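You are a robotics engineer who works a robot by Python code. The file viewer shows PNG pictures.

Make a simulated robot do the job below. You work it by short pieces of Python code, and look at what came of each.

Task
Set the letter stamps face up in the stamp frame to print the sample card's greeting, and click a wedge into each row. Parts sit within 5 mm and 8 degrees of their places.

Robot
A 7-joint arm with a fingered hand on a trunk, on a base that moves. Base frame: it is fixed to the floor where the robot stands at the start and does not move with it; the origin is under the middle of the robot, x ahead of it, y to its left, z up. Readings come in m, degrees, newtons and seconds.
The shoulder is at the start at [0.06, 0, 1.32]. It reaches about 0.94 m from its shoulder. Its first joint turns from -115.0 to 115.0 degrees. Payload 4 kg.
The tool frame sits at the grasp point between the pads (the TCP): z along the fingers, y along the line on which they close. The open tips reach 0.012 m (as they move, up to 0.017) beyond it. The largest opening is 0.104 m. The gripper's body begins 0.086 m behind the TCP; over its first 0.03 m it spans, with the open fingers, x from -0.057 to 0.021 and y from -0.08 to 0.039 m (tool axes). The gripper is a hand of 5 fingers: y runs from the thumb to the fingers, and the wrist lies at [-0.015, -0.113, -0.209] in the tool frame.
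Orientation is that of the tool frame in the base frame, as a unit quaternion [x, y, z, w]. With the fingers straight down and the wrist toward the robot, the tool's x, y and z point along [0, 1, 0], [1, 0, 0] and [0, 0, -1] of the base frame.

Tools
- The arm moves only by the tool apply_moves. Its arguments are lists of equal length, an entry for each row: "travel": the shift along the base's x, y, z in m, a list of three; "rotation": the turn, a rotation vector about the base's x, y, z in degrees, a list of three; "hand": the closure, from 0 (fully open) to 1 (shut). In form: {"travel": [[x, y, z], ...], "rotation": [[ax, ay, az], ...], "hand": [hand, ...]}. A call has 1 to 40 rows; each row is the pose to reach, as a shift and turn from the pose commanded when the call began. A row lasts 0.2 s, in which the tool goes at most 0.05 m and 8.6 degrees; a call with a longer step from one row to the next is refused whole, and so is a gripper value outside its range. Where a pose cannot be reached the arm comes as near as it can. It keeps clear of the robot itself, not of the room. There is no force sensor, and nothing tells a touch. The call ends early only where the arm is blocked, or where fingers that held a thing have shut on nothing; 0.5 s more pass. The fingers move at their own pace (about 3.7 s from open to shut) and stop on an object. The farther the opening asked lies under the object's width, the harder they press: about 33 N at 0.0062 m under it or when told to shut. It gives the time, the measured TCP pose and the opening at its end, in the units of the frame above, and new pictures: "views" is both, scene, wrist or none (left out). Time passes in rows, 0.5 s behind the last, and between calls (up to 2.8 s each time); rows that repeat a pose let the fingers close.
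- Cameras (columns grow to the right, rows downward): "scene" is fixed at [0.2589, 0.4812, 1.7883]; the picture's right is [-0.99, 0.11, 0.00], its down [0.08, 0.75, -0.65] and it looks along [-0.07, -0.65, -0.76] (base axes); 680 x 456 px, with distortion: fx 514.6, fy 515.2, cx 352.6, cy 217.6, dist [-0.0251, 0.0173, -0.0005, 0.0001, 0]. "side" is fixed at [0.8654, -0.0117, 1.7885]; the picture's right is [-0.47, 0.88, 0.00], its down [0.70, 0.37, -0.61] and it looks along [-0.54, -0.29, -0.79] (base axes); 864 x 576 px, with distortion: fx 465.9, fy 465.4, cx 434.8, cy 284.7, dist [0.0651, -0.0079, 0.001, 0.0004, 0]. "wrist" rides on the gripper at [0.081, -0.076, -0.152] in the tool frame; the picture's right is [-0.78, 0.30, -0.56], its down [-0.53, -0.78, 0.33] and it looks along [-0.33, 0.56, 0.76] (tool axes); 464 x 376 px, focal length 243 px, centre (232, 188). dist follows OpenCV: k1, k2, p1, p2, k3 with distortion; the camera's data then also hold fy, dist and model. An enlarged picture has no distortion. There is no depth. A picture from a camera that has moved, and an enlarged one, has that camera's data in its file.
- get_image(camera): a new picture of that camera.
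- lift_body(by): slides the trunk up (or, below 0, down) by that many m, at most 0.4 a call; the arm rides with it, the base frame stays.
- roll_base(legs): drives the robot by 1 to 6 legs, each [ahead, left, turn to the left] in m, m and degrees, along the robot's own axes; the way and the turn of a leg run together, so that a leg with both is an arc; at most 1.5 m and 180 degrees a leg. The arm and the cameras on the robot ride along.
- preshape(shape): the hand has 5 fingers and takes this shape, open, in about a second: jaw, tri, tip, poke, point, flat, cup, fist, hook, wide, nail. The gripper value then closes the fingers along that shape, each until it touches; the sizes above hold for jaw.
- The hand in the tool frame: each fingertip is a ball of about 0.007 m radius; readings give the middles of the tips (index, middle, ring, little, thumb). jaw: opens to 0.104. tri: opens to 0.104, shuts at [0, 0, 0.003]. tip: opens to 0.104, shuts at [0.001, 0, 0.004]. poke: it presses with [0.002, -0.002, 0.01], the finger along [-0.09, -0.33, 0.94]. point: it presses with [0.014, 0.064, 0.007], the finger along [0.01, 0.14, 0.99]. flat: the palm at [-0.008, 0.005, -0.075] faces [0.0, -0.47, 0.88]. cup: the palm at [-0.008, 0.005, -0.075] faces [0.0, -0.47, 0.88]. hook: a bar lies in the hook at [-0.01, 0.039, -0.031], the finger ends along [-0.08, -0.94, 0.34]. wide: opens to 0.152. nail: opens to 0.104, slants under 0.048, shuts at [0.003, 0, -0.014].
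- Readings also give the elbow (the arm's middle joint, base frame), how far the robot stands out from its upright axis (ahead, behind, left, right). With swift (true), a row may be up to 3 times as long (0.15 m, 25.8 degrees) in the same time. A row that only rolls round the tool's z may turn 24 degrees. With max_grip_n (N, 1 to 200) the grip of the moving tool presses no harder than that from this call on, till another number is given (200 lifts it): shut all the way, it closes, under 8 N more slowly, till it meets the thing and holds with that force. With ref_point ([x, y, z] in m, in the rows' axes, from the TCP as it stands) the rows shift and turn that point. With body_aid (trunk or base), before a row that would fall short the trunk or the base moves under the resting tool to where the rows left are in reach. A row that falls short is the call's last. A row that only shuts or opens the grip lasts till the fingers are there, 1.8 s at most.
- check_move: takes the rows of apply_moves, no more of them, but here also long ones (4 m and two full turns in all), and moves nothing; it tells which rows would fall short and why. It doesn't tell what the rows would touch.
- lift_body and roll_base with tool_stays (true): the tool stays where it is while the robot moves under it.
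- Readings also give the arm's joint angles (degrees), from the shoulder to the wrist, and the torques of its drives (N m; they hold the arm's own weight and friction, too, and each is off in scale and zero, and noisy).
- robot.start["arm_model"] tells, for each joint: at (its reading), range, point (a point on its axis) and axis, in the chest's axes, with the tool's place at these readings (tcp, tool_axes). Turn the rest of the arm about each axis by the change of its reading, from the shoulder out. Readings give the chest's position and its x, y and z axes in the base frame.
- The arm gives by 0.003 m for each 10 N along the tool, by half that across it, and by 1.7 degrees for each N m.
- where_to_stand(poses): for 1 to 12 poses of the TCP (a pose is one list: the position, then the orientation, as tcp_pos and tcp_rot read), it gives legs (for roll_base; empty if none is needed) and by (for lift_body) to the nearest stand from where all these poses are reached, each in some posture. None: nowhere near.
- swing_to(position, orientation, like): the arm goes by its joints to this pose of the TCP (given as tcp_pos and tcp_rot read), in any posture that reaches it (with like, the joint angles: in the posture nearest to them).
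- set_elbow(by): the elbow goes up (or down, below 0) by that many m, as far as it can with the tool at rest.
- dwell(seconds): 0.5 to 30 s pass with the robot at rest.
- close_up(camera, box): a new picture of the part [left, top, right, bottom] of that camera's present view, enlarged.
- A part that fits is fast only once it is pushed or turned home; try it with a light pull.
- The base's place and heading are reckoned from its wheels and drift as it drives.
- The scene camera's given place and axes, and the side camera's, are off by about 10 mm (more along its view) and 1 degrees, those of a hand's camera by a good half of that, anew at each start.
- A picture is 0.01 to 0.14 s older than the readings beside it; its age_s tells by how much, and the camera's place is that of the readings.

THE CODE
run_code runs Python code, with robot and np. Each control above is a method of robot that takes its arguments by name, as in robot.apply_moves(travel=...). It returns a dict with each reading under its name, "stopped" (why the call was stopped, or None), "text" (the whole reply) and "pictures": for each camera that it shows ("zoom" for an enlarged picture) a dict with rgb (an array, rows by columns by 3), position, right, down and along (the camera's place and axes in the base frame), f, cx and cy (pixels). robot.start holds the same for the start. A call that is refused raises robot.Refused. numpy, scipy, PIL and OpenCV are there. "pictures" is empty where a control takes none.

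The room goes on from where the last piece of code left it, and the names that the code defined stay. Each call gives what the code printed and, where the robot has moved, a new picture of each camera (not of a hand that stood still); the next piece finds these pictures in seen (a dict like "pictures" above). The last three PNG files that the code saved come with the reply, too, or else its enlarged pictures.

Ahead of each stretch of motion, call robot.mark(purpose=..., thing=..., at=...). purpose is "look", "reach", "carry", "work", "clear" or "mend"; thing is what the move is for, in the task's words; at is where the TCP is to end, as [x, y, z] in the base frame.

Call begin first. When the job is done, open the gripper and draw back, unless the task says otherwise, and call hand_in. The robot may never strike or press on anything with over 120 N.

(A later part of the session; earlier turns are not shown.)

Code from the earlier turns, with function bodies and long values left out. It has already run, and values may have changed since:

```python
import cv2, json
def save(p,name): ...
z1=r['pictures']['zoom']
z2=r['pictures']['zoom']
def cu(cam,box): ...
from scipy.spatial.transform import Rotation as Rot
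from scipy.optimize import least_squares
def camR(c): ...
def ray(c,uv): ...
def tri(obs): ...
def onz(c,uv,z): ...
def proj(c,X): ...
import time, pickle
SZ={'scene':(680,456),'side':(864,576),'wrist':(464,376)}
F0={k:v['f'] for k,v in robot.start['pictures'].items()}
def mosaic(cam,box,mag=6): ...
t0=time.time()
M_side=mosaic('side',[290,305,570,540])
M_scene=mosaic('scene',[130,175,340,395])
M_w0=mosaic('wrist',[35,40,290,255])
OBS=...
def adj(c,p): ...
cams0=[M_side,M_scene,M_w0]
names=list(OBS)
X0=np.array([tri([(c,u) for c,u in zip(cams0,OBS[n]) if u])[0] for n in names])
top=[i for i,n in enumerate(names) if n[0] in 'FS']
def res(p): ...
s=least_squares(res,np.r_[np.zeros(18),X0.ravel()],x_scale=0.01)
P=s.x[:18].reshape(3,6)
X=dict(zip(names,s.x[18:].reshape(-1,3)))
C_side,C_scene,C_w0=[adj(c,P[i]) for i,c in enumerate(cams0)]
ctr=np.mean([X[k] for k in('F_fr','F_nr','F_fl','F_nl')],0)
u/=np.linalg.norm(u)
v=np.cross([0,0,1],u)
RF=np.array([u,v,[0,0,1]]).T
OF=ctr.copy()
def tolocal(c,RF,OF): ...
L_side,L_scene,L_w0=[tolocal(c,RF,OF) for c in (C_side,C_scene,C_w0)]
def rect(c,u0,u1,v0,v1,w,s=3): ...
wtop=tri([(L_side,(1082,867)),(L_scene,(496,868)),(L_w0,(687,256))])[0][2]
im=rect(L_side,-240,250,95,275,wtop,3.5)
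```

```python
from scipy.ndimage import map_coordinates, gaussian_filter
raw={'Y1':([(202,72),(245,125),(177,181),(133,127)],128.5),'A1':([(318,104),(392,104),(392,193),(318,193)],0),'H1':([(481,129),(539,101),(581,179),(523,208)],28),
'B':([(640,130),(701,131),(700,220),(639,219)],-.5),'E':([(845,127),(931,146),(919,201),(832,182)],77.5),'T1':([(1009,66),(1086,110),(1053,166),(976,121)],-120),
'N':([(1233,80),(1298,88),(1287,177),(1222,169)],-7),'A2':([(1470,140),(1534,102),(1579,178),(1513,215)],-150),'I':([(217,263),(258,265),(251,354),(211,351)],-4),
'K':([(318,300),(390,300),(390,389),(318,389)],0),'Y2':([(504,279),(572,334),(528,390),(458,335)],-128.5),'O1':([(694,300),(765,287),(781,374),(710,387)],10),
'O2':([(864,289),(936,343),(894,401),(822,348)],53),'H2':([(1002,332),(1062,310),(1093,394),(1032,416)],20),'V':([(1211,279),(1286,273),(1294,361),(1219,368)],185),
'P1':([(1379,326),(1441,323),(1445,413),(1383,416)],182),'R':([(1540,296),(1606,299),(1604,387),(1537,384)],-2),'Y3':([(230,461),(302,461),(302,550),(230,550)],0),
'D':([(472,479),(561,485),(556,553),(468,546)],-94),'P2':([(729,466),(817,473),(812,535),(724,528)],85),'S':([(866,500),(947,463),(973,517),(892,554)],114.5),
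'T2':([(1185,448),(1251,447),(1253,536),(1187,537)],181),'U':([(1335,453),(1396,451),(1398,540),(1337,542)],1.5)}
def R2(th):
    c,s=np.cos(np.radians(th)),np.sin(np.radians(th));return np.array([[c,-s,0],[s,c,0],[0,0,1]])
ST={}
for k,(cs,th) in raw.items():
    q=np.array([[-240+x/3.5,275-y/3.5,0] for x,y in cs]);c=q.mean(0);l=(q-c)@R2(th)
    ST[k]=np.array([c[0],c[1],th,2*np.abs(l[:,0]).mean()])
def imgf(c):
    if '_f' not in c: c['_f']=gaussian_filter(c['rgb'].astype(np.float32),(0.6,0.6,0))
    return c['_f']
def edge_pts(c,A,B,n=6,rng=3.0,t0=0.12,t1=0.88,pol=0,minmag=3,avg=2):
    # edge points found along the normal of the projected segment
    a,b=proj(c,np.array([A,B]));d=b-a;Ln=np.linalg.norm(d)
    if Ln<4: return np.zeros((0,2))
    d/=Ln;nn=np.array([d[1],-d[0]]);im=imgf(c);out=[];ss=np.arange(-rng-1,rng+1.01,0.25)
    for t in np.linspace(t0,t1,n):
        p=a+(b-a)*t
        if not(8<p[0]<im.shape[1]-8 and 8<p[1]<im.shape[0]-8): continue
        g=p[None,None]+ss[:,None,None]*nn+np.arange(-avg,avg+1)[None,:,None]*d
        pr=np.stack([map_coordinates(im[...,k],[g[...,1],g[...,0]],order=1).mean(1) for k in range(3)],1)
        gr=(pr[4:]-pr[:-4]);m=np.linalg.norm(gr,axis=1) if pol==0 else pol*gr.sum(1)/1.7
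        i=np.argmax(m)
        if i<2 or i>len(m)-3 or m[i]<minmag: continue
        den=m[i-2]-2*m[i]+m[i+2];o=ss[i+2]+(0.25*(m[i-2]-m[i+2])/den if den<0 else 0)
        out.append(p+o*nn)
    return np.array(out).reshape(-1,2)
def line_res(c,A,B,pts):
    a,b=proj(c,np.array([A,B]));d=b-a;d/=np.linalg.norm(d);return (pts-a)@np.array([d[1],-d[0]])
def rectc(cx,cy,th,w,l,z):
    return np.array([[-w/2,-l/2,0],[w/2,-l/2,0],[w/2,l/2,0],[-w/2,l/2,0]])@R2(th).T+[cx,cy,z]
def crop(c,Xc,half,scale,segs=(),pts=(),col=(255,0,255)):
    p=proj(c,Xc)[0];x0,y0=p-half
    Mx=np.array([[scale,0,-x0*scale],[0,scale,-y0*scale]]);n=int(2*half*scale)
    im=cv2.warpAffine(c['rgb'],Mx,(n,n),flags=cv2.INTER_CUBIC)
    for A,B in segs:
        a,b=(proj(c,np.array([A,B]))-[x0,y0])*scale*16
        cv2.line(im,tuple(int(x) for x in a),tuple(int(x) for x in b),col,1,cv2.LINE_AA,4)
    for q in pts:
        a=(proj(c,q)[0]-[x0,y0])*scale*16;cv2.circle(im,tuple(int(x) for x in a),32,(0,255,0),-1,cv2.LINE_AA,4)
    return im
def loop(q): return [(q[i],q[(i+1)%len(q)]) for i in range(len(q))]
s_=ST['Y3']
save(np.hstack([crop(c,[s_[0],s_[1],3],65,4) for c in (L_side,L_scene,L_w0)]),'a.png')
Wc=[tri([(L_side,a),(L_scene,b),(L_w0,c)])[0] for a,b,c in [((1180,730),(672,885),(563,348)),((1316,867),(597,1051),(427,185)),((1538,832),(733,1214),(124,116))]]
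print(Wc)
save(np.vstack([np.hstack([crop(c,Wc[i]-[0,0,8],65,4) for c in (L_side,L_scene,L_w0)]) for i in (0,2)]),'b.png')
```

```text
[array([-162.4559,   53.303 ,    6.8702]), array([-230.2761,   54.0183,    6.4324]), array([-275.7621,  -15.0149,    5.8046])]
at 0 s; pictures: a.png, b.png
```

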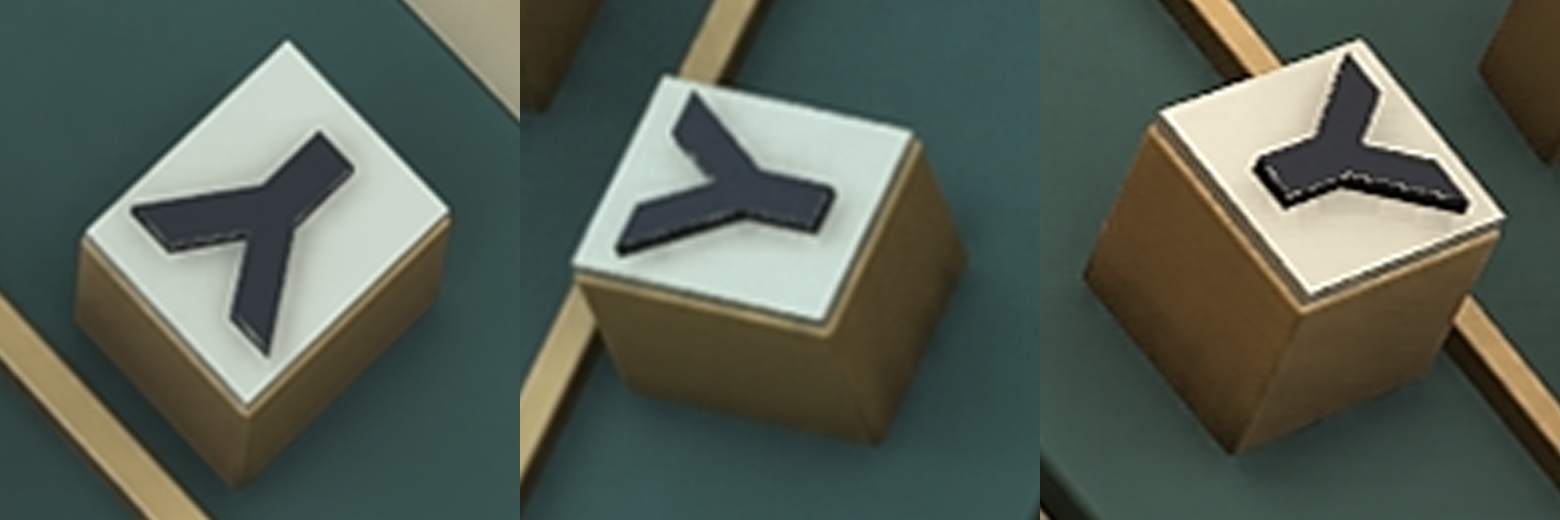

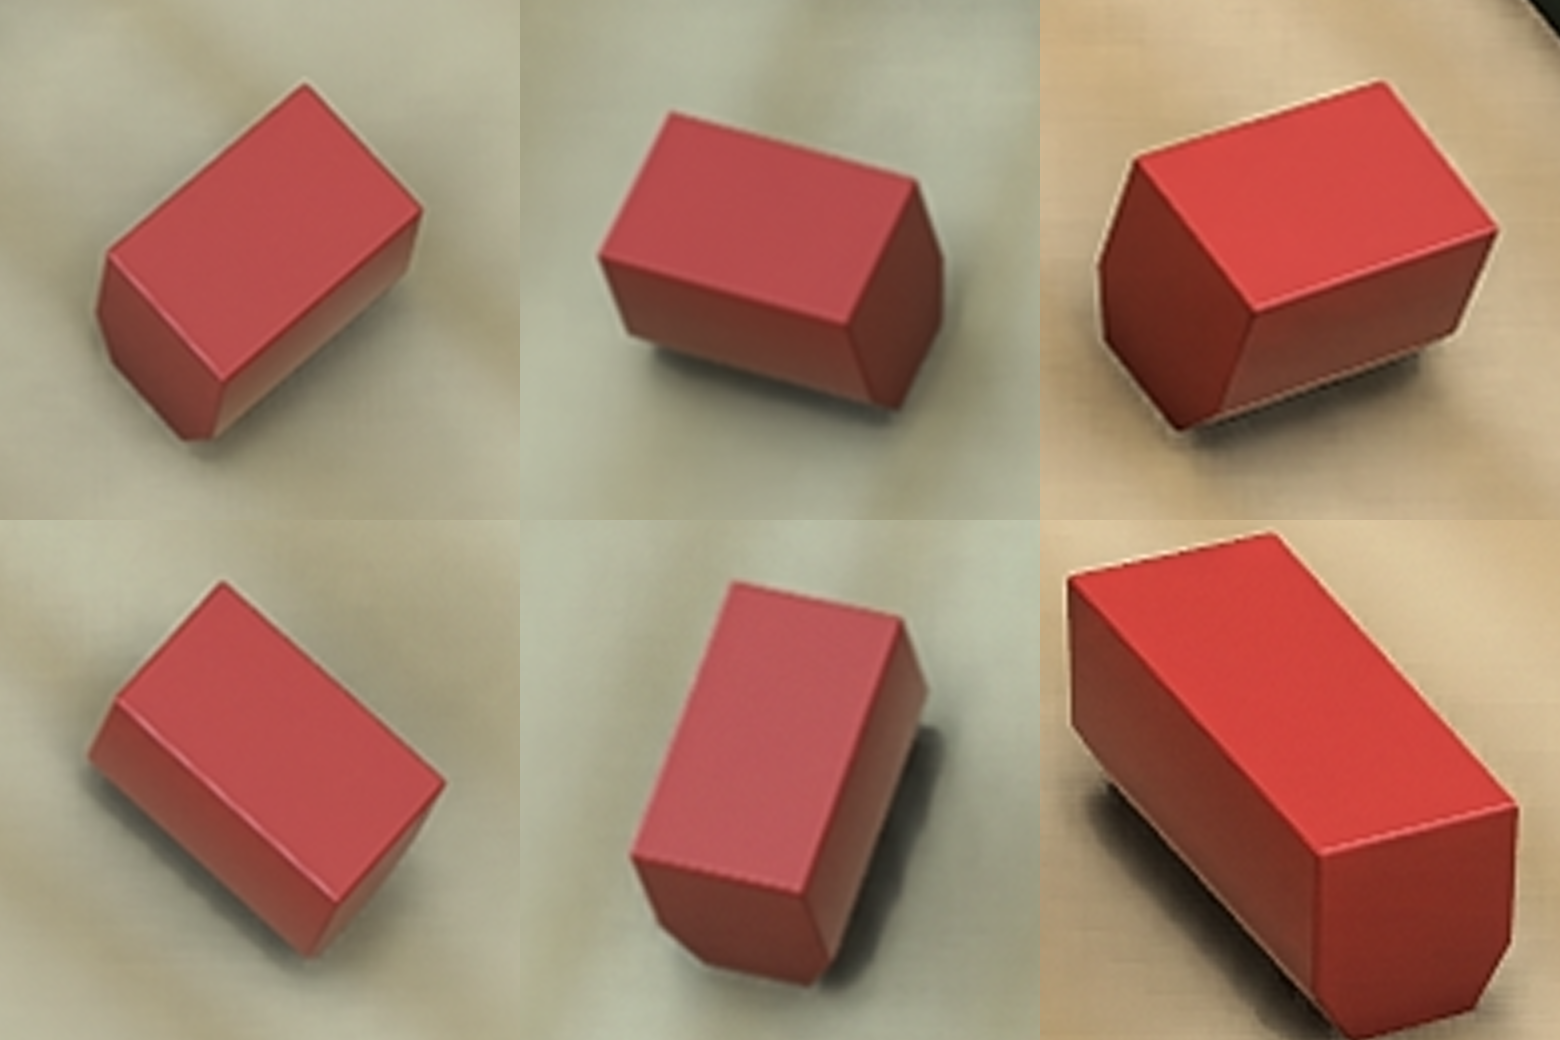

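```python
G={'FW':114.4,'FH':81.7,'SW':26.3,'v1':45.4,'v2':-3.7,'v3':-52.9,'l1':-50.2,'r1':67.5,'l2':-77,'r2':93.8,'l3':-62.7,'r3':79.5,'PL':25.4,'PZ':14.6}
def model_segs(G,ST,skip=()):
    S=[]
    for A,B in loop(rectc(0,0,0,2*G['FW'],2*G['FH'],0)): S.append(('F',A,B,20,0))
    for i in '123':
        for j,(A,B) in enumerate(loop(rectc((G['l'+i]+G['r'+i])/2,G['v'+i],0,G['r'+i]-G['l'+i],G['SW'],0))): S.append(('S'+i,A,B,5 if j%2 else 16,0))
    for k,s in ST.items():
        if k in skip: continue
        for A,B in loop(rectc(s[0],s[1],s[2],s[3],G['PL'],G['PZ']+(s[4] if len(s)>4 else 0))): S.append((k,A,B,5,1))
    return S
gk=list(G);sk=list(ST)
Ls=[L_side,L_scene,L_w0]
for c in Ls: imgf(c)
hid={2:('N','V','T2','U','P1','R','A2')}
def unpack(p):
    cs=[adj(c,p[6*i:6*i+6]) for i,c in enumerate(Ls)]
    g=dict(zip(gk,p[18:18+len(gk)]));st=dict(zip(sk,p[18+len(gk):].reshape(-1,4)));return cs,g,st
p=np.r_[np.zeros(18),list(G.values()),np.array(list(ST.values())).ravel()]
def build(cs,segs,rng,hid={}):
    ob=[]
    for j,c in enumerate(cs):
        I=[];Q=[]
        for i,(k,A,B,n,pol) in enumerate(segs):
            if k in hid.get(j,()): continue
            q=edge_pts(c,A,B,n,rng,pol=pol);I+= [i]*len(q);Q.append(q)
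        ob.append((np.array(I,int),np.vstack(Q)))
    return ob
def segres(c,AB,o):
    I,Q=o;a=proj(c,AB[:,0]);b=proj(c,AB[:,1]);d=b-a;d/=np.linalg.norm(d,axis=1)[:,None]
    return (Q[:,0]-a[I,0])*d[I,1]-(Q[:,1]-a[I,1])*d[I,0]
for it,rng in enumerate((6,3,2)):
    cs,g,st=unpack(p);ob=build(cs,model_segs(g,st),rng,hid)
    def res(p):
        cs,g,st=unpack(p);AB=np.array([(s[1],s[2]) for s in model_segs(g,st)])
        return np.concatenate([segres(c,AB,o) for c,o in zip(cs,ob)]+[[(g['FW']-114.4)*100]])
    s=least_squares(res,p,loss='soft_l1',f_scale=0.4,x_scale='jac',max_nfev=20);p=s.x;print(len(s.fun),np.median(np.abs(s.fun)),s.fun.std())
cs,G,ST=unpack(p);L_side,L_scene,L_w0=cs
print(p[:18].reshape(3,6));print({k:round(x,2) for k,x in G.items()})
for k in ST: print(k,ST[k].round(2))
def stampsegs(s,G,ex=0.6,zb=-9,zt=13.6):
    t=rectc(s[0],s[1],s[2],s[3]+ex,G['PL']+ex,zt);b=rectc(s[0],s[1],s[2],s[3]+ex,G['PL']+ex,zb)
    return loop(rectc(s[0],s[1],s[2],s[3],G['PL'],G['PZ']))+loop(b)+list(zip(t,b))
s_=ST['Y3']
save(np.hstack([crop(c,[s_[0],s_[1],3],65,4,stampsegs(s_,G)) for c in (L_side,L_scene,L_w0)]),'a.png')
```

```text
1840 0.1079072841476929 0.5764741581136087
1839 0.09603699171383084 0.26119584032054505
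1838 0.09172503194298098 0.21130124855263374
[[-2.9051 -1.7499 -3.7846  0.0003 -0.0031  0.0005]
 [ 0.8318  6.3612  0.8087 -0.0059  0.0004 -0.0005]
 [ 1.6775  0.2519 -1.4976  0.0007  0.0028  0.0011]]
{'FW': np.float64(114.4), 'FH': np.float64(81.42), 'SW': np.float64(27.33), 'v1': np.float64(45.08), 'v2': np.float64(-3.93), 'v3': np.float64(-52.92), 'l1': np.float64(-50.27), 'r1': np.float64(66.94), 'l2': np.float64(-77.08), 'r2': np.float64(93.75), 'l3': np.float64(-62.71), 'r3': np.float64(79.42), 'PL': np.float64(25.1), 'PZ': np.float64(15.45)}
Y1 [-186.88  238.6   129.31   20.39]
A1 [-139.58  231.92   -0.08   20.9 ]
H1 [-88.98 230.44  26.59  18.22]
B [-49.84 224.32  -0.97  17.14]
E [ 10.35 227.5   76.06  15.46]
T1 [  52.92  241.41 -119.89   18.96]
N [118.35 237.64  -6.92  18.46]
A2 [ 193.57  229.11 -150.51   20.92]
I [-173.78  186.54   -5.2    11.12]
K [-139.55  176.09   -0.05   19.74]
Y2 [ -93.94  178.99 -128.95   20.56]
O1 [-30.2  178.49  10.58  20.09]
O2 [  9.88 175.9   53.25  20.26]
H2 [ 57.8  170.62  18.1   18.3 ]
V [116.11 183.15 185.3   21.06]
P1 [161.3  168.9  182.28  17.19]
R [207.03 177.02  -2.1   18.63]
Y3 [-164.77  130.28    0.03   20.38]
D [-94.03 127.71 -94.04  19.08]
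P2 [-21.09 132.11  84.6   17.41]
S [ 21.58 129.3  113.56  16.07]
T2 [106.47 134.18 180.66  18.88]
U [148.39 132.83   1.36  17.61]
at 0 s; pictures: a.png
```

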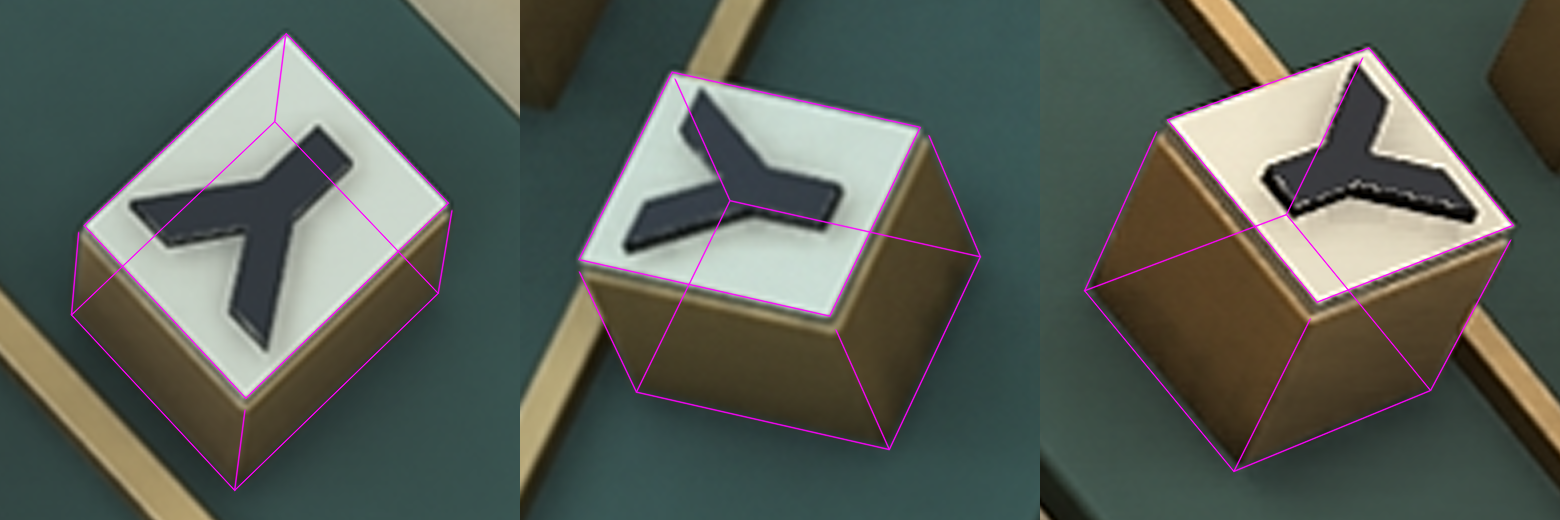

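```python
Ls=[L_side,L_scene,L_w0]
def vis_box_edges(c,t,b):
    # visible vertical silhouette edges and bottom edges of a prism
    ctr=(t.mean(0)+b.mean(0))/2;vis=[]
    for i in range(4):
        m=(t[i]+t[(i+1)%4]+b[i]+b[(i+1)%4])/4;n=m-ctr;n/=np.linalg.norm(n);d=c['position']-m
        vis.append(n@d/np.linalg.norm(d))
    return vis
def bodysegs(q,k):
    s=ST[k];t=rectc(s[0],s[1],s[2],s[3]+q[0],G['PL']+q[1],14.4);b=rectc(s[0],s[1],s[2],s[3]+q[2],G['PL']+q[3],q[4]);return t,b
q=np.array([.8,.8,.8,.8,-9])
for rng in (2.5,2):
    ob=[]
    for c in Ls:
        for k in ('Y1','A1','H1','B','E','T1','I','K','Y2','Y3','D','P2','S','H2'):
            t,b=bodysegs(q,k);vi=vis_box_edges(c,t,b)
            for i in range(4):
                if vi[i]>0.15: ob.append((c,k,'b',i,edge_pts(c,b[i],b[(i+1)%4],4,rng)))
                if vi[i]*vi[i-1]<0 and max(vi[i],vi[i-1])>0.15 and min(vi[i],vi[i-1])<-0.1: ob.append((c,k,'v',i,edge_pts(c,t[i],b[i],4,rng,0.2,0.85,avg=1)))
    def res(q):
        r=[]
        for c,k,ty,i,pts in ob:
            t,b=bodysegs(q,k);r.append(line_res(c,*((b[i],b[(i+1)%4]) if ty=='b' else (t[i],b[i])),pts))
        return np.concatenate(r)
    s=least_squares(res,q,loss='soft_l1',f_scale=0.3);q=s.x;print(q,len(s.fun),np.median(abs(s.fun)))
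for d in ('d1','d2','d3','M_nl','M_nr'): print(d,tri(list(zip(Ls,OBS[d])))[0])
# wedges
Wc=[tri([(L_side,a),(L_scene,b),(L_w0,c)])[0] for a,b,c in [((1180,730),(672,885),(563,348)),((1316,867),(597,1051),(427,185)),((1538,832),(733,1214),(124,116))]]
WD={}
for i,(a,b) in enumerate([((1192,694),(1143,736)),((1335,830),(1275,868)),((1528,790),(1583,837))]):
    d=onz(L_side,b,Wc[i][2])-onz(L_side,a,Wc[i][2]);th=np.degrees(np.arctan2(-d[0],d[1]))
    w=np.array([Wc[i][0],Wc[i][1],th,17,26,Wc[i][2]])
    for rng in (4,2,2):
        ob=[(c,j,edge_pts(c,*loop(rectc(*w))[j],6,rng)) for c in Ls for j in range(4)]
        s=least_squares(lambda w:np.concatenate([line_res(c,*loop(rectc(*w))[j],p_) for c,j,p_ in ob]),w,loss='soft_l1',f_scale=0.3);w=s.x
    print(w,np.median(abs(s.fun)));WD['W%d'%(i+1)]=w
def wedgesegs(w,z1,z2,wb):
    t=rectc(*w);m=rectc(w[0],w[1],w[2],w[3],w[4],z1);b=rectc(w[0],w[1],w[2],wb,w[4],z2)
    return loop(t)+loop(b)+list(zip(t,m))+list(zip(m,b))
save(np.vstack([np.hstack([crop(c,Wc[i]-[0,0,8],65,3,wedgesegs(WD['W%d'%(i+1)],-6,-12.5,11)) for c in Ls]) for i in (0,2)]),'a.png')
# card
print('card near-left foot',tri([(L_side,(600,1143)),(L_scene,(128,695)),(L_w0,(1043,272))]))
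print('card top-left',tri([(L_side,(290,1243)),(L_scene,proj(M_scene,onz(z1,(163,285),0.8))[0])]))
print('card top-right',tri([(L_side,proj(M_side,onz(z2,(35,188),0.8))[0]),(L_scene,proj(M_scene,onz(z1,(353,28),0.8))[0])]))
print('card near-right foot',tri([(L_side,(125,541)),(L_scene,(450,152))]))
print('rail',tri([(L_side,(1136,1074)),(L_scene,(356,1016)),(L_w0,(632,140))]))
```

```text
[ 0.2243  0.1241  0.4991  0.4817 -8.3597] 559 0.20369215199806517
[ 0.1989  0.1108  0.5173  0.4946 -8.3413] 554 0.19454129772956685
d1 [58.133  44.9375 -9.7439]
d2 [84.9137 -4.1848 -9.6745]
d3 [ 70.6174 -53.1834  -9.671 ]
M_nl [-233.7793  100.5469   -9.9332]
M_nr [233.6806 100.5407  -9.2121]
[-162.7229   53.4427   -2.772    15.6734   25.1246    7.1112] 0.14942869599690933
[-230.0547   53.9365  -11.0678   15.6427   25.146     7.1117] 0.18728341201274218
[-275.3344  -15.3878   91.2111   15.5649   25.2427    6.9539] 0.19590241614008325
card near-left foot (array([-125.0967,  299.963 ,  -10.4486]), [np.float64(0.4317264079604935), np.float64(0.5943640025327968), np.float64(0.5291897614211096)])
card top-left (array([-125.2063,  395.3167,  153.5475]), [np.float64(0.5788909418923366), np.float64(0.5788909418922984)])
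card top-right (array([173.9233, 394.3111, 153.9059]), [np.float64(0.29432952612097923), np.float64(0.29432952612103247)])
card near-right foot (array([171.0981, 297.6289,  -8.0995]), [np.float64(0.001585136988922532), np.float64(0.0015851369890237338)])
rail (array([-233.6829,  148.9918,   -5.3147]), [np.float64(0.3995525572376006), np.float64(0.48283320741833635), np.float64(0.2422976192816162)])
at 0 s; pictures: a.png
```

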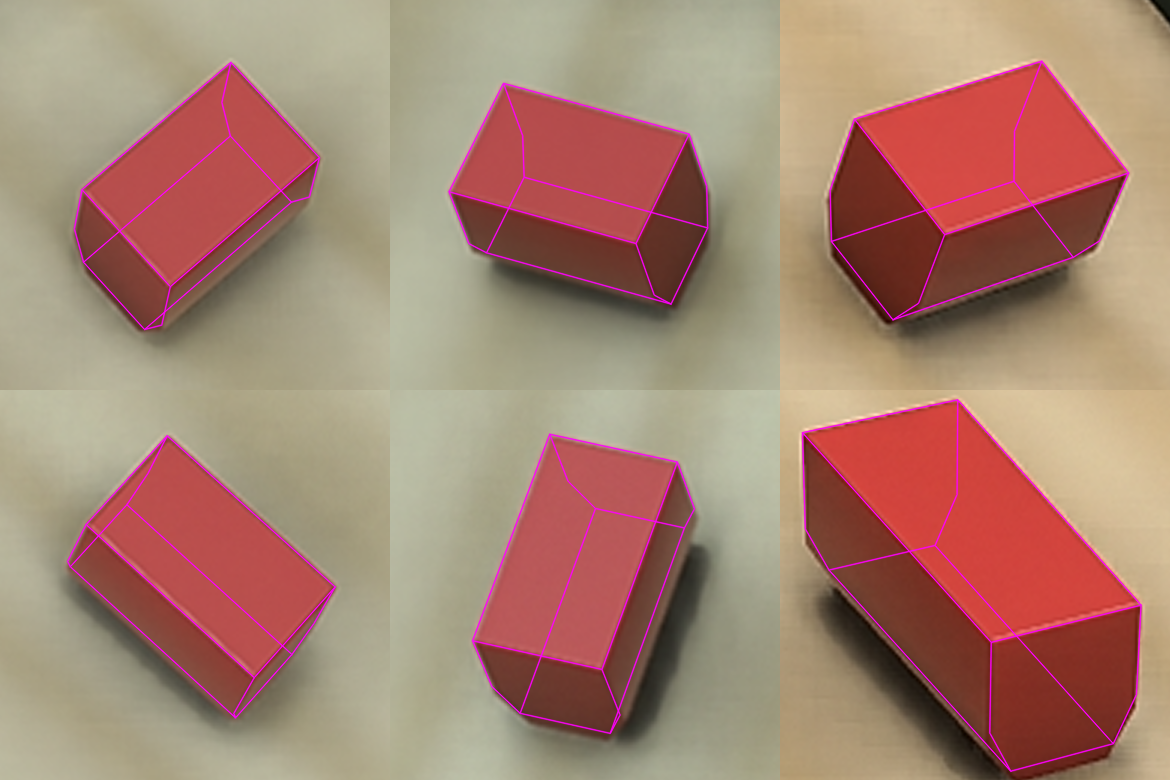

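```python
AM=robot.start['arm_model'];Q0=np.array(AM['at']);JR=np.array(AM['range']);JP=np.array(AM['point']);JA=np.array(AM['axis']);JA/=np.linalg.norm(JA,axis=1)[:,None]
def fk(q,chest=np.array([0,0,1.32])):
    Rm=np.eye(3);t=np.zeros(3);pts=[]
    for i in range(7):
        pts.append(Rm@JP[i]+t+chest)
        Ri=cv2.Rodrigues(JA[i]*np.radians(q[i]-Q0[i]))[0]
        t=t+Rm@(JP[i]-Ri@JP[i]);Rm=Rm@Ri
    return Rm@AM['tcp']+t+chest,Rm@np.array(AM['tool_axes']).T,np.array(pts)
RD=np.array([[0,1,0],[1,0,0],[0,0,-1.]])
YAW0=np.degrees(np.arctan2(RF[1,1],RF[0,1]))
def Rtool(psi): return R2(YAW0+psi)@RD
def tob(l): return OF+RF@np.array(l,float)/1000
def pose(l,psi): return [float(x) for x in np.r_[tob(l),Rot.from_matrix(Rtool(psi)).as_quat()]]
def wrap(a): return (a+180)%360-180
print(np.linalg.norm(JP[3]-JP[1]),np.linalg.norm(JP[5]-JP[3]))
WR=np.array([-.015,-.113,-.209])
need=[k for k in ST if k not in 'ENKS']
allp=[]
for k in need+list(WD):
    s=ST[k] if k in ST else WD[k]
    o=''
    for pq in (0,180):
        ps=wrap(s[2]+pq);w=tob([s[0],s[1],10])+Rtool(ps)@WR;d=w-[0.06,0,1.32]
        o+='  | psi %6.0f wrist %s hor %.3f dist %.3f'%(ps,w.round(2),np.hypot(*d[:2]),np.linalg.norm(d))
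    print(k.ljust(3),o)
ps=[pose([ST['T1'][0],ST['T1'][1],0],60),pose([ST['A2'][0],ST['A2'][1],0],29.5),pose([ST['Y1'][0],ST['Y1'][1],0],-51),pose([-55,-53,0],0),pose([70,-53,0],0),pose([-40,45,0],180),pose([50,45,0],180),pose([50,-53,0],180),pose([-275,-15,-10],91)]
print(robot.where_to_stand(poses=ps)['text'])
```

```text
0.3499837281931833 0.35002419916342925
Y1    | psi    129 wrist [ 0.71 -0.24  0.98] hor 0.691 dist 0.769  | psi    -51 wrist [ 0.6  -0.04  0.98] hor 0.545 dist 0.641
A1    | psi     -0 wrist [ 0.52 -0.16  0.98] hor 0.488 dist 0.593  | psi    180 wrist [ 0.75 -0.2   0.98] hor 0.715 dist 0.791
H1    | psi     27 wrist [ 0.51 -0.26  0.98] hor 0.514 dist 0.614  | psi   -153 wrist [ 0.73 -0.2   0.98] hor 0.695 dist 0.772
B     | psi     -1 wrist [ 0.49 -0.24  0.98] hor 0.487 dist 0.592  | psi    179 wrist [ 0.71 -0.29  0.98] hor 0.709 dist 0.785
T1    | psi   -120 wrist [ 0.65 -0.28  0.98] hor 0.657 dist 0.738  | psi     60 wrist [ 0.5  -0.45  0.98] hor 0.631 dist 0.715
A2    | psi   -151 wrist [ 0.63 -0.46  0.98] hor 0.730 dist 0.804  | psi     29 wrist [ 0.41 -0.53  0.98] hor 0.633 dist 0.717
I     | psi     -5 wrist [ 0.49 -0.1   0.98] hor 0.445 dist 0.558  | psi    175 wrist [ 0.71 -0.17  0.98] hor 0.673 dist 0.752
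Y2    | psi   -129 wrist [ 0.66 -0.13  0.98] hor 0.612 dist 0.699  | psi     51 wrist [ 0.48 -0.28  0.98] hor 0.503 dist 0.606
O1    | psi     11 wrist [ 0.43 -0.26  0.98] hor 0.456 dist 0.567  | psi   -169 wrist [ 0.66 -0.27  0.98] hor 0.658 dist 0.739
O2    | psi     53 wrist [ 0.45 -0.38  0.98] hor 0.539 dist 0.636  | psi   -127 wrist [ 0.62 -0.23  0.98] hor 0.601 dist 0.689
H2    | psi     18 wrist [ 0.4  -0.36  0.98] hor 0.491 dist 0.595  | psi   -162 wrist [ 0.62 -0.33  0.98] hor 0.655 dist 0.736
V     | psi   -175 wrist [ 0.62 -0.42  0.98] hor 0.695 dist 0.773  | psi      5 wrist [ 0.39 -0.39  0.98] hor 0.511 dist 0.612
P1    | psi   -178 wrist [ 0.59 -0.46  0.98] hor 0.700 dist 0.777  | psi      2 wrist [ 0.36 -0.42  0.98] hor 0.519 dist 0.619
R     | psi     -2 wrist [ 0.36 -0.46  0.98] hor 0.547 dist 0.642  | psi    178 wrist [ 0.58 -0.52  0.98] hor 0.730 dist 0.804
Y3    | psi      0 wrist [ 0.44 -0.1   0.98] hor 0.388 dist 0.514  | psi   -180 wrist [ 0.66 -0.15  0.98] hor 0.616 dist 0.702
D     | psi    -94 wrist [ 0.55 -0.08  0.98] hor 0.499 dist 0.602  | psi     86 wrist [ 0.49 -0.3   0.98] hor 0.522 dist 0.621
P2    | psi     85 wrist [ 0.47 -0.37  0.98] hor 0.547 dist 0.643  | psi    -95 wrist [ 0.53 -0.15  0.98] hor 0.498 dist 0.601
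T2    | psi   -179 wrist [ 0.57 -0.4   0.98] hor 0.650 dist 0.732  | psi      1 wrist [ 0.35 -0.36  0.98] hor 0.458 dist 0.569
U     | psi      1 wrist [ 0.33 -0.4   0.98] hor 0.481 dist 0.587  | psi   -179 wrist [ 0.56 -0.44  0.98] hor 0.663 dist 0.743
W1    | psi     -3 wrist [ 0.36 -0.07  0.98] hor 0.311 dist 0.459  | psi    177 wrist [ 0.58 -0.13  0.98] hor 0.539 dist 0.636
W2    | psi    -11 wrist [0.39 0.01 0.98] hor 0.332 dist 0.473  | psi    169 wrist [ 0.6  -0.08  0.98] hor 0.548 dist 0.643
W3    | psi     91 wrist [ 0.43 -0.08  0.98] hor 0.374 dist 0.503  | psi    -89 wrist [0.47 0.14 0.98] hor 0.432 dist 0.548
legs: [[0.225, -0.075, 0.0]]
by: 0.0
at 0 s; pictures: scene, wrist, side
```

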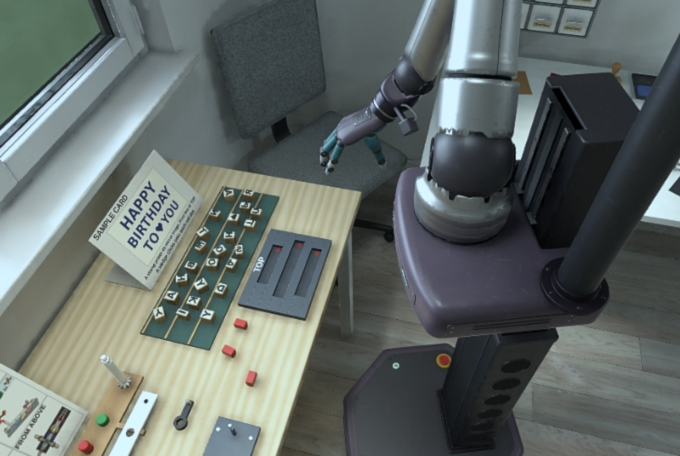

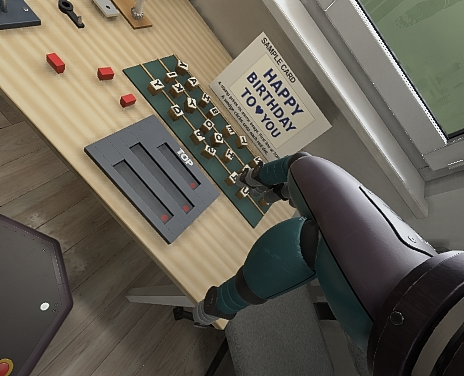

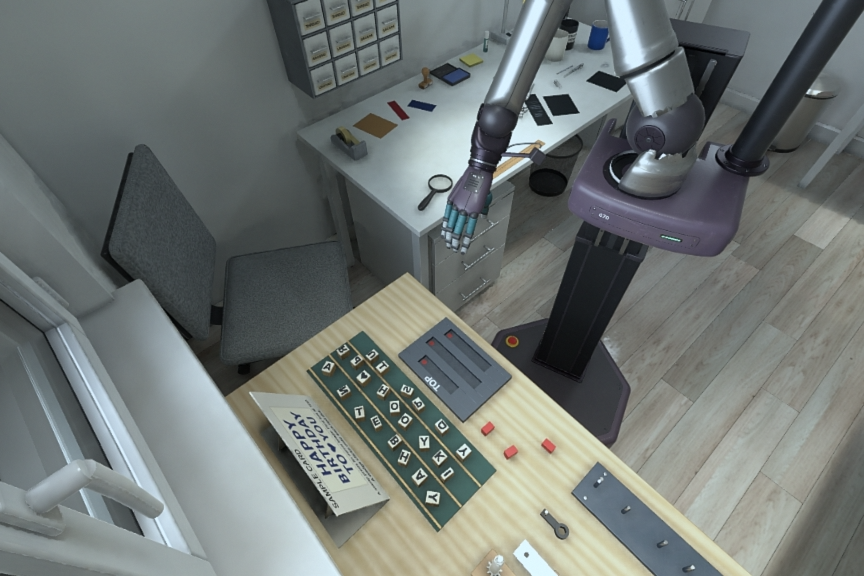

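```python
q_zero=np.zeros(7)
p_,R_,pts_=fk(q_zero);print(p_,R_,pts_)
def axes_at(q):
    Rm=np.eye(3);o=[]
    for i in range(7):
        o.append(Rm@JA[i]);Rm=Rm@cv2.Rodrigues(JA[i]*np.radians(q[i]-Q0[i]))[0]
    return np.array(o)
print(axes_at(q_zero))
lab=['T1','A2','Y1','r3l0','r3r0','r1l180','r1r180','r3r180','W3']
for l,p_ in zip(lab,ps): print(l,robot.where_to_stand(poses=[p_])['text'].replace('\n',' '))
# table edge and leg, base outline
for nm,c,uv in [('table corner',robot.start['pictures']['side'],(408,273)),('edge',robot.start['pictures']['side'],(600,440))]:
    cc=dict(c);cc.update({k:L_side[k] for k in('position','right','down','along')});print(nm,onz(cc,uv,-13.5),tob(onz(cc,uv,-13.5)))
cc=dict(robot.start['pictures']['side']);cc.update({k:C_side[k] for k in('position','right','down','along')})
cs_=dict(robot.start['pictures']['scene']);cs_.update({k:C_scene[k] for k in('position','right','down','along')})
print('chest',[onz(cc,x,1.17) for x in [(570,198),(730,250)]],tri([(cc,(672,238)),(cs_,(410,300))]),tri([(cc,(512,341)),(cs_,(444,360))]))
print('base',[onz(cs_,x,0.22) for x in [(344,397),(382,349),(346,455)]], 'leg',onz(cs_,(348,334),0))
```

```text
[0.0953 0.0165 2.2555] [[-0.0002 -0.7985  0.6019]
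 [ 1.      0.0002  0.0006]
 [-0.0006  0.6019  0.7985]] [[0.06   0.0008 1.2201]
 [0.0601 0.0009 1.3201]
 [0.0601 0.001  1.4251]
 [0.06   0.0011 1.6701]
 [0.06   0.0012 1.782 ]
 [0.06   0.0014 2.0201]
 [0.0599 0.0014 2.0901]]
[[ 0.     -0.0006 -1.    ]
 [-0.      1.     -0.0006]
 [-0.0002  0.0007  1.    ]
 [-0.      1.     -0.0006]
 [-0.      0.0006  1.    ]
 [-0.0001  1.     -0.0005]
 [ 0.0001  0.0005  1.    ]]
T1 legs: [[0.075, -0.075, 0.0]] by: -0.2
A2 legs: [[0.075, -0.075, 0.0]] by: -0.2
Y1 legs: [[0.075, 0.0, 0.0]] by: -0.1
r3l0 legs: [] by: 0.0
r3r0 legs: [] by: 0.0
r1l180 legs: [] by: -0.2
r1r180 legs: [[0.075, 0.0, 0.0]] by: -0.1
r3r180 legs: [] by: -0.1
W3 legs: [] by: 0.0
table corner [ 302.2378 -110.339   -13.5   ] [ 0.1635 -0.4814  0.7508]
edge [-340.6305 -114.1051  -13.5   ] [0.3757 0.1255 0.7508]
chest [array([ 0.144 , -0.1119,  1.17  ]), array([0.1484, 0.1675, 1.17  ])] (array([0.1429, 0.0907, 1.1387]), [np.float64(0.013871737844166088), np.float64(0.013871737844166067)]) (array([-0.0699, -0.1932,  0.2551]), [np.float64(0.0001675492548722244), np.float64(0.00016754925487205601)])
base [array([ 0.2555, -0.1217,  0.22  ]), array([ 0.1169, -0.2689,  0.22  ]), array([0.2647, 0.0489, 0.22  ])] leg [ 0.2177 -0.4513  0.    ]
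at 0 s; pictures: scene, wrist, side
```

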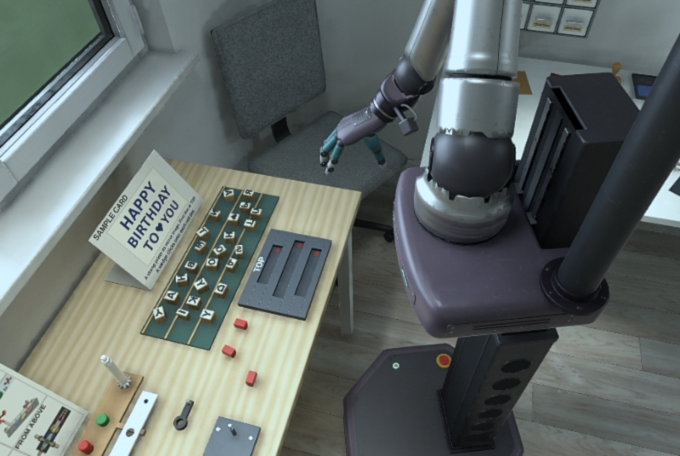

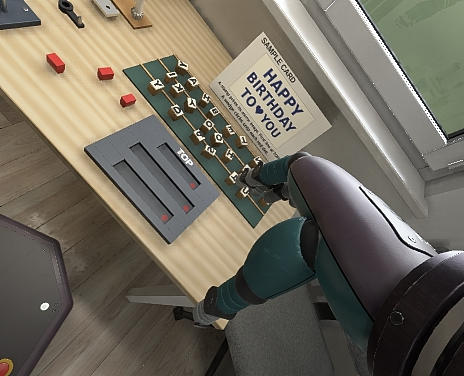

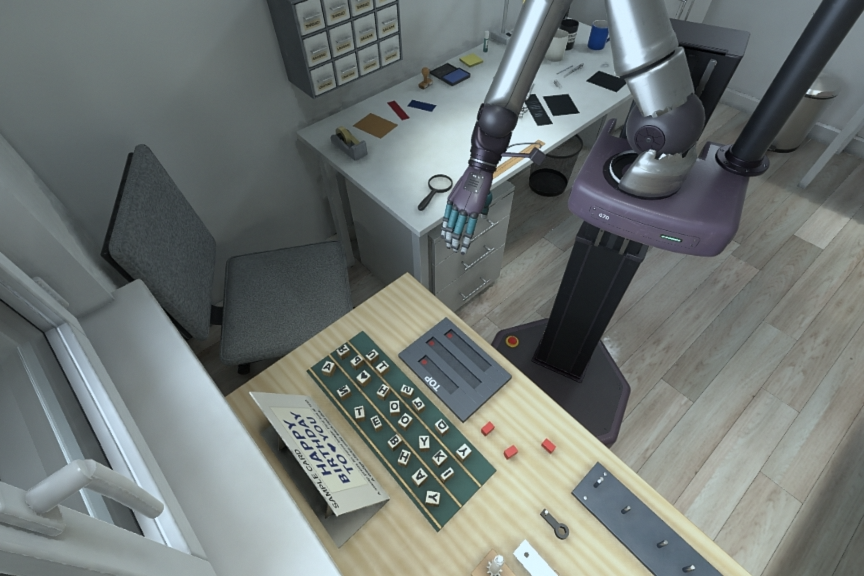

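```python
CMD={'p':np.array(robot.start['tcp_pos']),'R':Rot.from_quat(robot.start['tcp_rot']).as_matrix(),'h':0.0}
def rows_of(path):
    return dict(travel=[[float(x) for x in p-CMD['p']] for p,Rm,h in path],rotation=[[float(x) for x in np.degrees(Rot.from_matrix(Rm@CMD['R'].T).as_rotvec())] for p,Rm,h in path],hand=[float(h) for p,Rm,h in path])
def chk(lst):
    r=robot.check_move(**rows_of([(tob(l),Rtool(ps),0.5) for l,ps in lst]));return r
r=chk([([-165,130,60],0),([-165,130,8],0),([-165,130,50],0),([-40,45,50],0),([-40,45,8],0),([-55,-53,50],0),([-55,-53,8],0),([70,-53,8],0)]);print(r.keys(),r['text'])
for sg in (1,-1):
    print(sg,chk([([161,169,60],0),([161,169,8],0),([161,169,50],0),([120,140,50],sg*60),([80,110,50],sg*120),([40,80,50],sg*180),([-20,45,50],180),([-20,45,8],180)])['text'])
print(chk([([53,241,60],60),([53,241,8],60)])['text'])
def ik(p,Rm,sh,sw,yawb=0):
    Rb=R2(yawb).T;w=Rb@(p+Rm@np.array([-.0148,-.1135,-.209])-sh);Rm=Rb@Rm;d=np.linalg.norm(w)
    if d>0.6998: return None
    n=w/d;up=np.array([0,0,1.])-n*n[2];up/=np.linalg.norm(up);lf=np.cross(up,n)
    e=w/2+np.sqrt(.35**2-d*d/4)*(np.cos(np.radians(sw))*up+np.sin(np.radians(sw))*lf)
    a1=np.arctan2(e[1],e[0]);a2=np.arccos(e[2]/.35);A=Rot.from_euler('ZY',[a1,a2]).as_matrix();f=A.T@(w-e)/.35
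    a3=np.arctan2(f[1],f[0]);a4=np.arccos(f[2]);A=A@Rot.from_euler('ZY',[a3,a4]).as_matrix()
    a5,a6,a7=Rot.from_matrix(A.T@Rm@R_.T).as_euler('ZYZ')
    return np.degrees([-a1,a2,a3,a4,a5,a6,a7])
for sw in (-20,-10,0,10,20): print(sw,ik(CMD['p'],CMD['R'],np.array([.06,0,1.32]),sw).round(0))
```

```text
dict_keys(['stopped', 'text', 'every row is in reach', 'fingertips at the last pose, as now bent (base frame)', 'pictures']) every row is in reach
fingertips at the last pose, as now bent (base frame): [[0.353, -0.294, 0.77], [0.348, -0.311, 0.769], [0.342, -0.327, 0.773], [0.335, -0.34, 0.792], [0.24, -0.261, 0.771]]
1 every row is in reach
fingertips at the last pose, as now bent (base frame): [[0.362, -0.215, 0.77], [0.367, -0.198, 0.769], [0.372, -0.182, 0.773], [0.379, -0.169, 0.792], [0.474, -0.248, 0.771]]
-1 every row is in reach
fingertips at the last pose, as now bent (base frame): [[0.362, -0.215, 0.77], [0.367, -0.198, 0.769], [0.372, -0.182, 0.773], [0.379, -0.169, 0.792], [0.474, -0.248, 0.771]]
would fall short: row 2 (row 2: the arm would meet the robot's body; short by 0.04 m and 0.0 degrees; the last pose is in reach with the trunk moved by -0.05 m; with body_aid the robot looks for a place from which the rows are in reach)
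fingertips at the last pose, as now bent (base frame): [[0.619, -0.321, 0.77], [0.631, -0.333, 0.769], [0.642, -0.346, 0.773], [0.65, -0.359, 0.792], [0.534, -0.401, 0.771]]
-20 [ 114.   41.   30.  130.   54.   22. -142.]
-10 [ 101.   38.   16.  130.   67.   30. -152.]
0 [  87.   37.    0.  130.   76.   39. -157.]
10 [  72.   38.  -16.  130.   82.   47. -160.]
20 [  59.   41.  -30.  130.   87.   56. -161.]
at 0 s; pictures: scene, wrist, side
```

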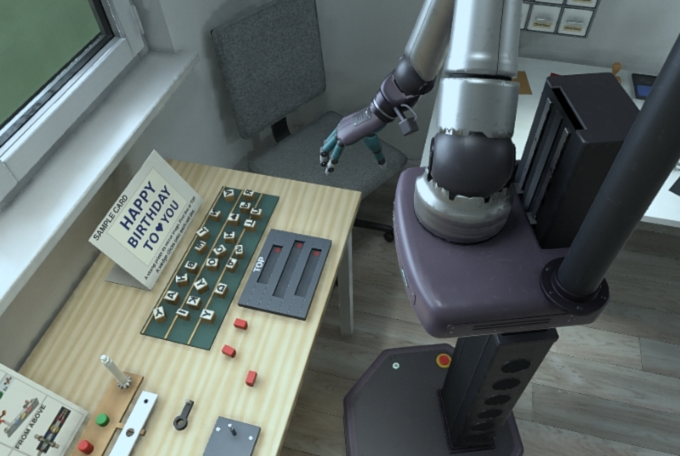

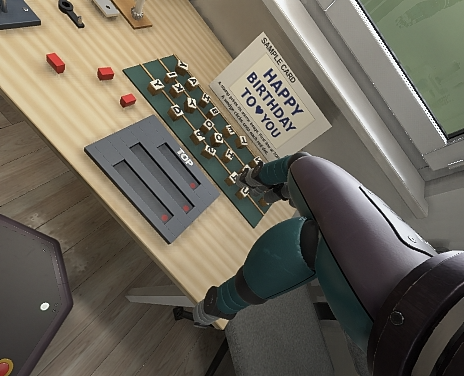

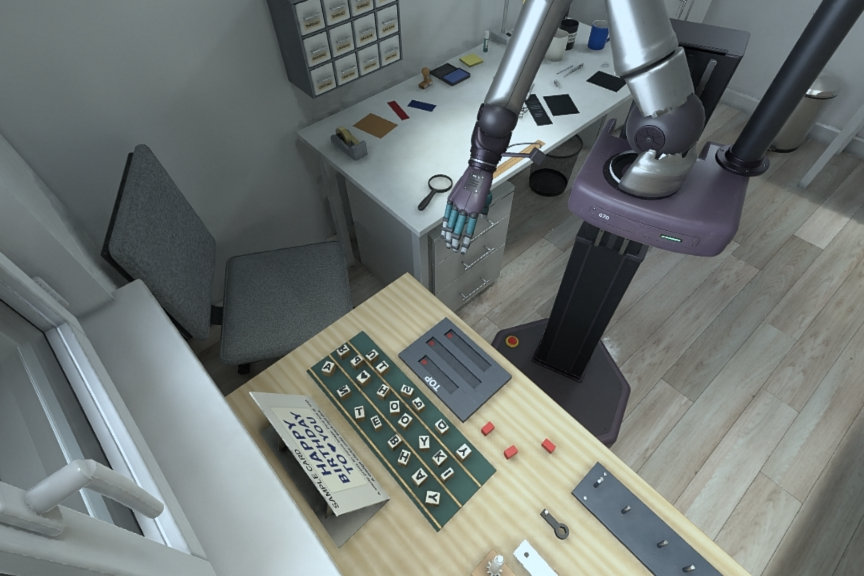

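```python
LOG=[]
def show(r):
    print({k:r[k] for k in ('stopped','t','tcp_pos','opening','joint angles','chest position') if k in r});LOG.append({k:v for k,v in r.items() if k!='pictures'})
robot.mark(purpose='reach',thing='letter stamp Y',at=[float(x) for x in tob([ST['Y3'][0],ST['Y3'][1],14])])
r=robot.preshape(shape='tip');print(r['text'])
a=cu('side',[395,160,539,256]);b=cu('scene',[295,100,409,176])
save(np.hstack([a['rgb'][:,150:750][121:],b['rgb']]),'a.png')
```

```text
t: 0.9
tcp_pos: [0.1916, -0.2751, 1.0522]
tcp_rot: [0.707, 0.707, 0.002, -0.001]
opening: 0.1031
shape: tip
fingertips: [[0.0009, 0.0574, 0.0032], [-0.0085, -0.0026, -0.0427], [-0.0255, -0.0082, -0.0501], [-0.0371, -0.008, -0.0563], [0.0004, -0.0587, 0.0017]]
joint angles: [102.7, 37.7, 17.7, 130.1, -113.6, -28.9, 28.2]
joint torques: [-0.15, -13.39, 1.78, -1.71, -0.01, -0.68, -0.05]
elbow: [0.0116, -0.2107, 1.5961]
trunk travel left (down, up): [-0.9, 0.09]
robot x, y, heading: [-0.0, 0.0007, -0.0]
stands out: [0.276, 0.276, 0.276, 0.345]
chest position: [0.0, -0.0, 1.3201]
chest axes: [[1.0, 0.0, 0.0001], [0.0, 1.0, 0.0006], [-0.0001, -0.0006, 1.0]]
at 1 s; pictures: scene, wrist, side, a.png
```

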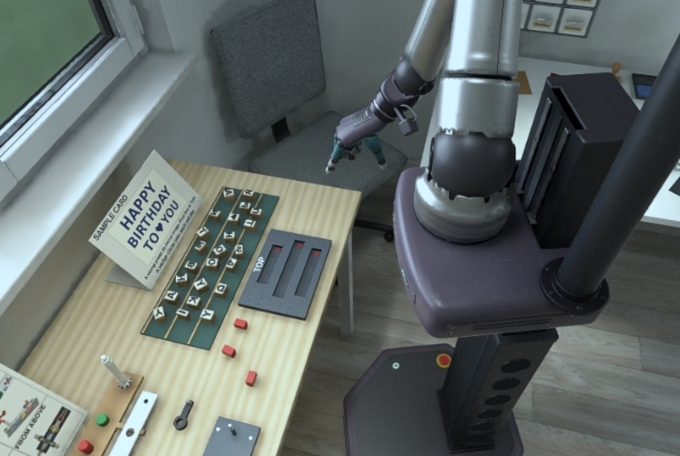

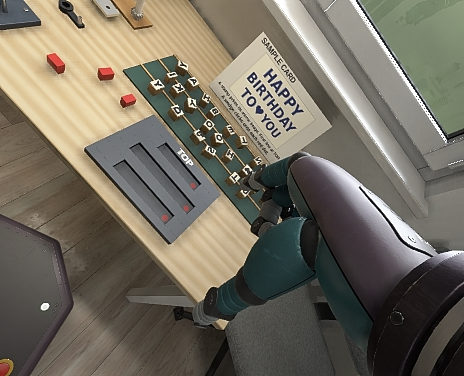

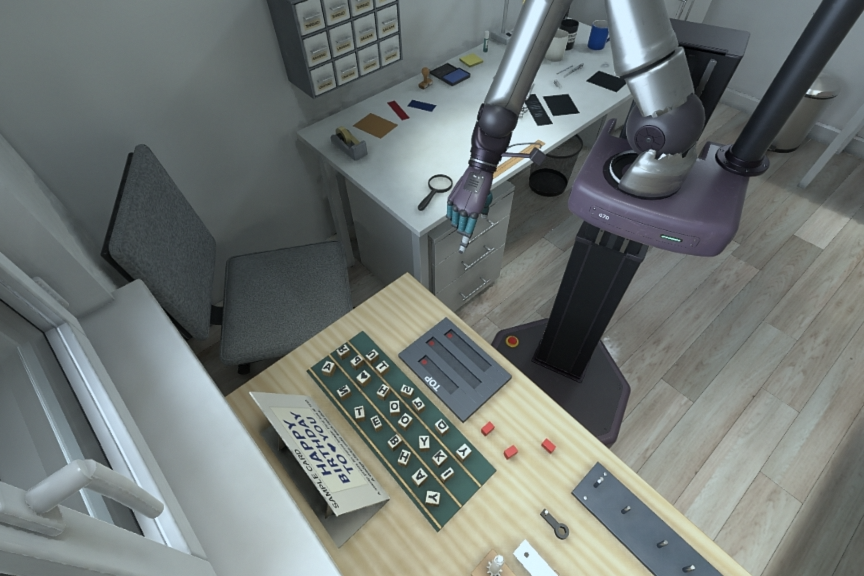

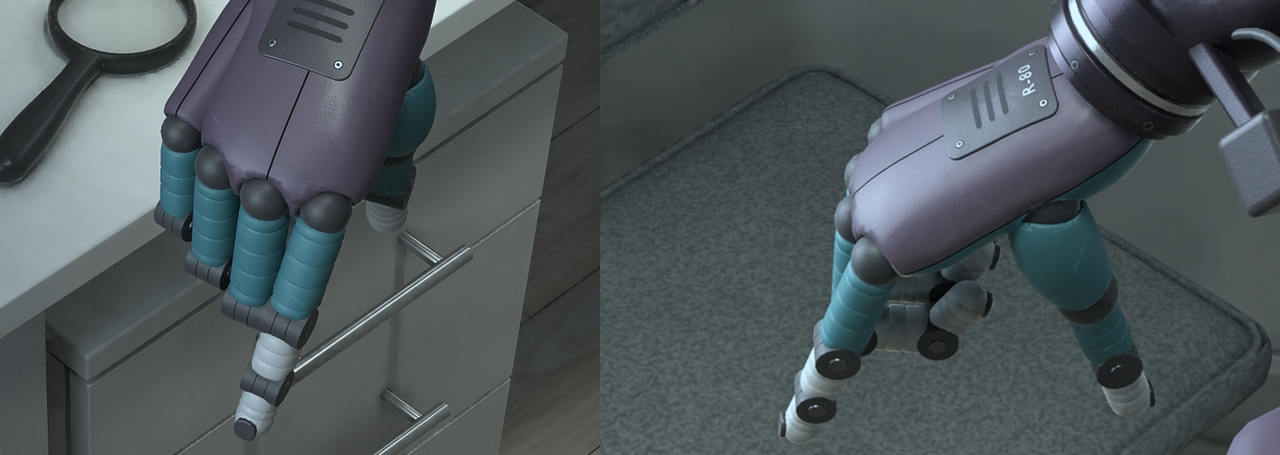

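```python
CMD['R']=RD.copy();CMD['yaw']=0.0;CMD['p']=np.array([0.1916,-0.2753,1.0523])
def plan(way,vmax=0.04,v0=0.008,v1=0.005,acc=0.010,rad=0.03):
    # way: list of (p_base, yaw_base); rounded polyline, sampled in rows
    P=[np.r_[CMD['p'],CMD['yaw']]]+[np.r_[p,y] for p,y in way]
    def dist(a,b): return max(np.linalg.norm((a-b)[:3]),abs(a[3]-b[3])/8.0*vmax)
    D=[P[0]]
    for i in range(1,len(P)-1):
        da,db=dist(P[i-1],P[i]),dist(P[i],P[i+1])
        if da<1e-6 or db<1e-6: continue
        a=P[i]+(P[i-1]-P[i])*min(rad/da,0.45);b=P[i]+(P[i+1]-P[i])*min(rad*1.5/db,0.45)
        if i==len(P)-2 and i>1: a=P[i]+(P[i-1]-P[i])*min(rad*1.5/da,0.45);b=P[i]+(P[i+1]-P[i])*min(rad/db,0.45)
        D+=[(1-t)**2*a+2*t*(1-t)*P[i]+t*t*b for t in np.linspace(0,1,15)]
    D.append(P[-1]);D=np.array(D);S=np.r_[0,np.cumsum([dist(a,b) for a,b in zip(D[:-1],D[1:])])]
    if S[-1]<1e-7: return [P[-1]]
    ss=np.linspace(0,S[-1],400);vv=np.minimum(vmax,np.minimum(np.sqrt((v0*.5)**2+2*acc*ss),np.sqrt((v1*.5)**2+2*acc*(S[-1]-ss))))
    T=np.r_[0,np.cumsum(np.diff(ss)/((vv[1:]+vv[:-1])/2))];n=max(1,int(np.ceil(T[-1])))
    sr=np.interp(np.linspace(0,T[-1],n+1)[1:],T,ss)
    return list(np.stack([np.interp(sr,S,D[:,k]) for k in range(4)],1))
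def run(rows,hands=None,check=True,**kw):
    if hands is None: hands=CMD['h']
    if np.isscalar(hands): hands=[hands]*len(rows)
    a=dict(travel=[[float(x) for x in q[:3]-CMD['p']] for q in rows],rotation=[[0.,0.,float(q[3]-CMD['yaw'])] for q in rows],hand=[float(h) for h in hands])
    if check:
        c=robot.check_move(**a)
        if 'every row is in reach' not in c['text']: raise RuntimeError(c['text'])
    r=robot.apply_moves(**a,**kw)
    CMD['p']=rows[-1][:3].copy();CMD['yaw']=float(rows[-1][3]);CMD['R']=R2(CMD['yaw'])@RD;CMD['h']=float(hands[-1])
    r['cmd']=np.r_[CMD['p'],CMD['yaw']];LOG.append({k:v for k,v in r.items() if k!='pictures'})
    e=np.degrees((Rot.from_quat(r['tcp_rot'])*Rot.from_matrix(CMD['R']).inv()).as_rotvec())
    print('t',r['t'],'rows',len(rows),'err',(1000*(r['tcp_pos']-CMD['p'])).round(1),e.round(1),'open',r['opening'],'q',np.round(r['joint angles']).astype(int),'chest',r['chest position'][2])
    if r['stopped'] or 'short' in r['text']: print(r['text']);raise RuntimeError('stopped')
    return r
def tips(r=None):
    r=r or LOG[-1];f=np.array(r['fingertips'])*1000;return f[0],f[4]
W_hist=[(M_w0,L_w0,robot.start)]
r=run(plan([(tob([-115,55,140]),YAW0)]),0.65);print(tips())
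M_w=mosaic('wrist',[0,0,464,376],3)
save(M_w,'a.png')
```

```text
t 4.8 rows 12 err [0.9 0.8 1.1] [-0.1  0.1 -0.1] open 0.0338 q [ 37  67  14 116   6 -39 -22] chest 1.3206
(array([-0.4, 25.8,  3.8]), array([  0.1, -26.1,   2.6]))
at 5 s; pictures: scene, wrist, side, a.png
```

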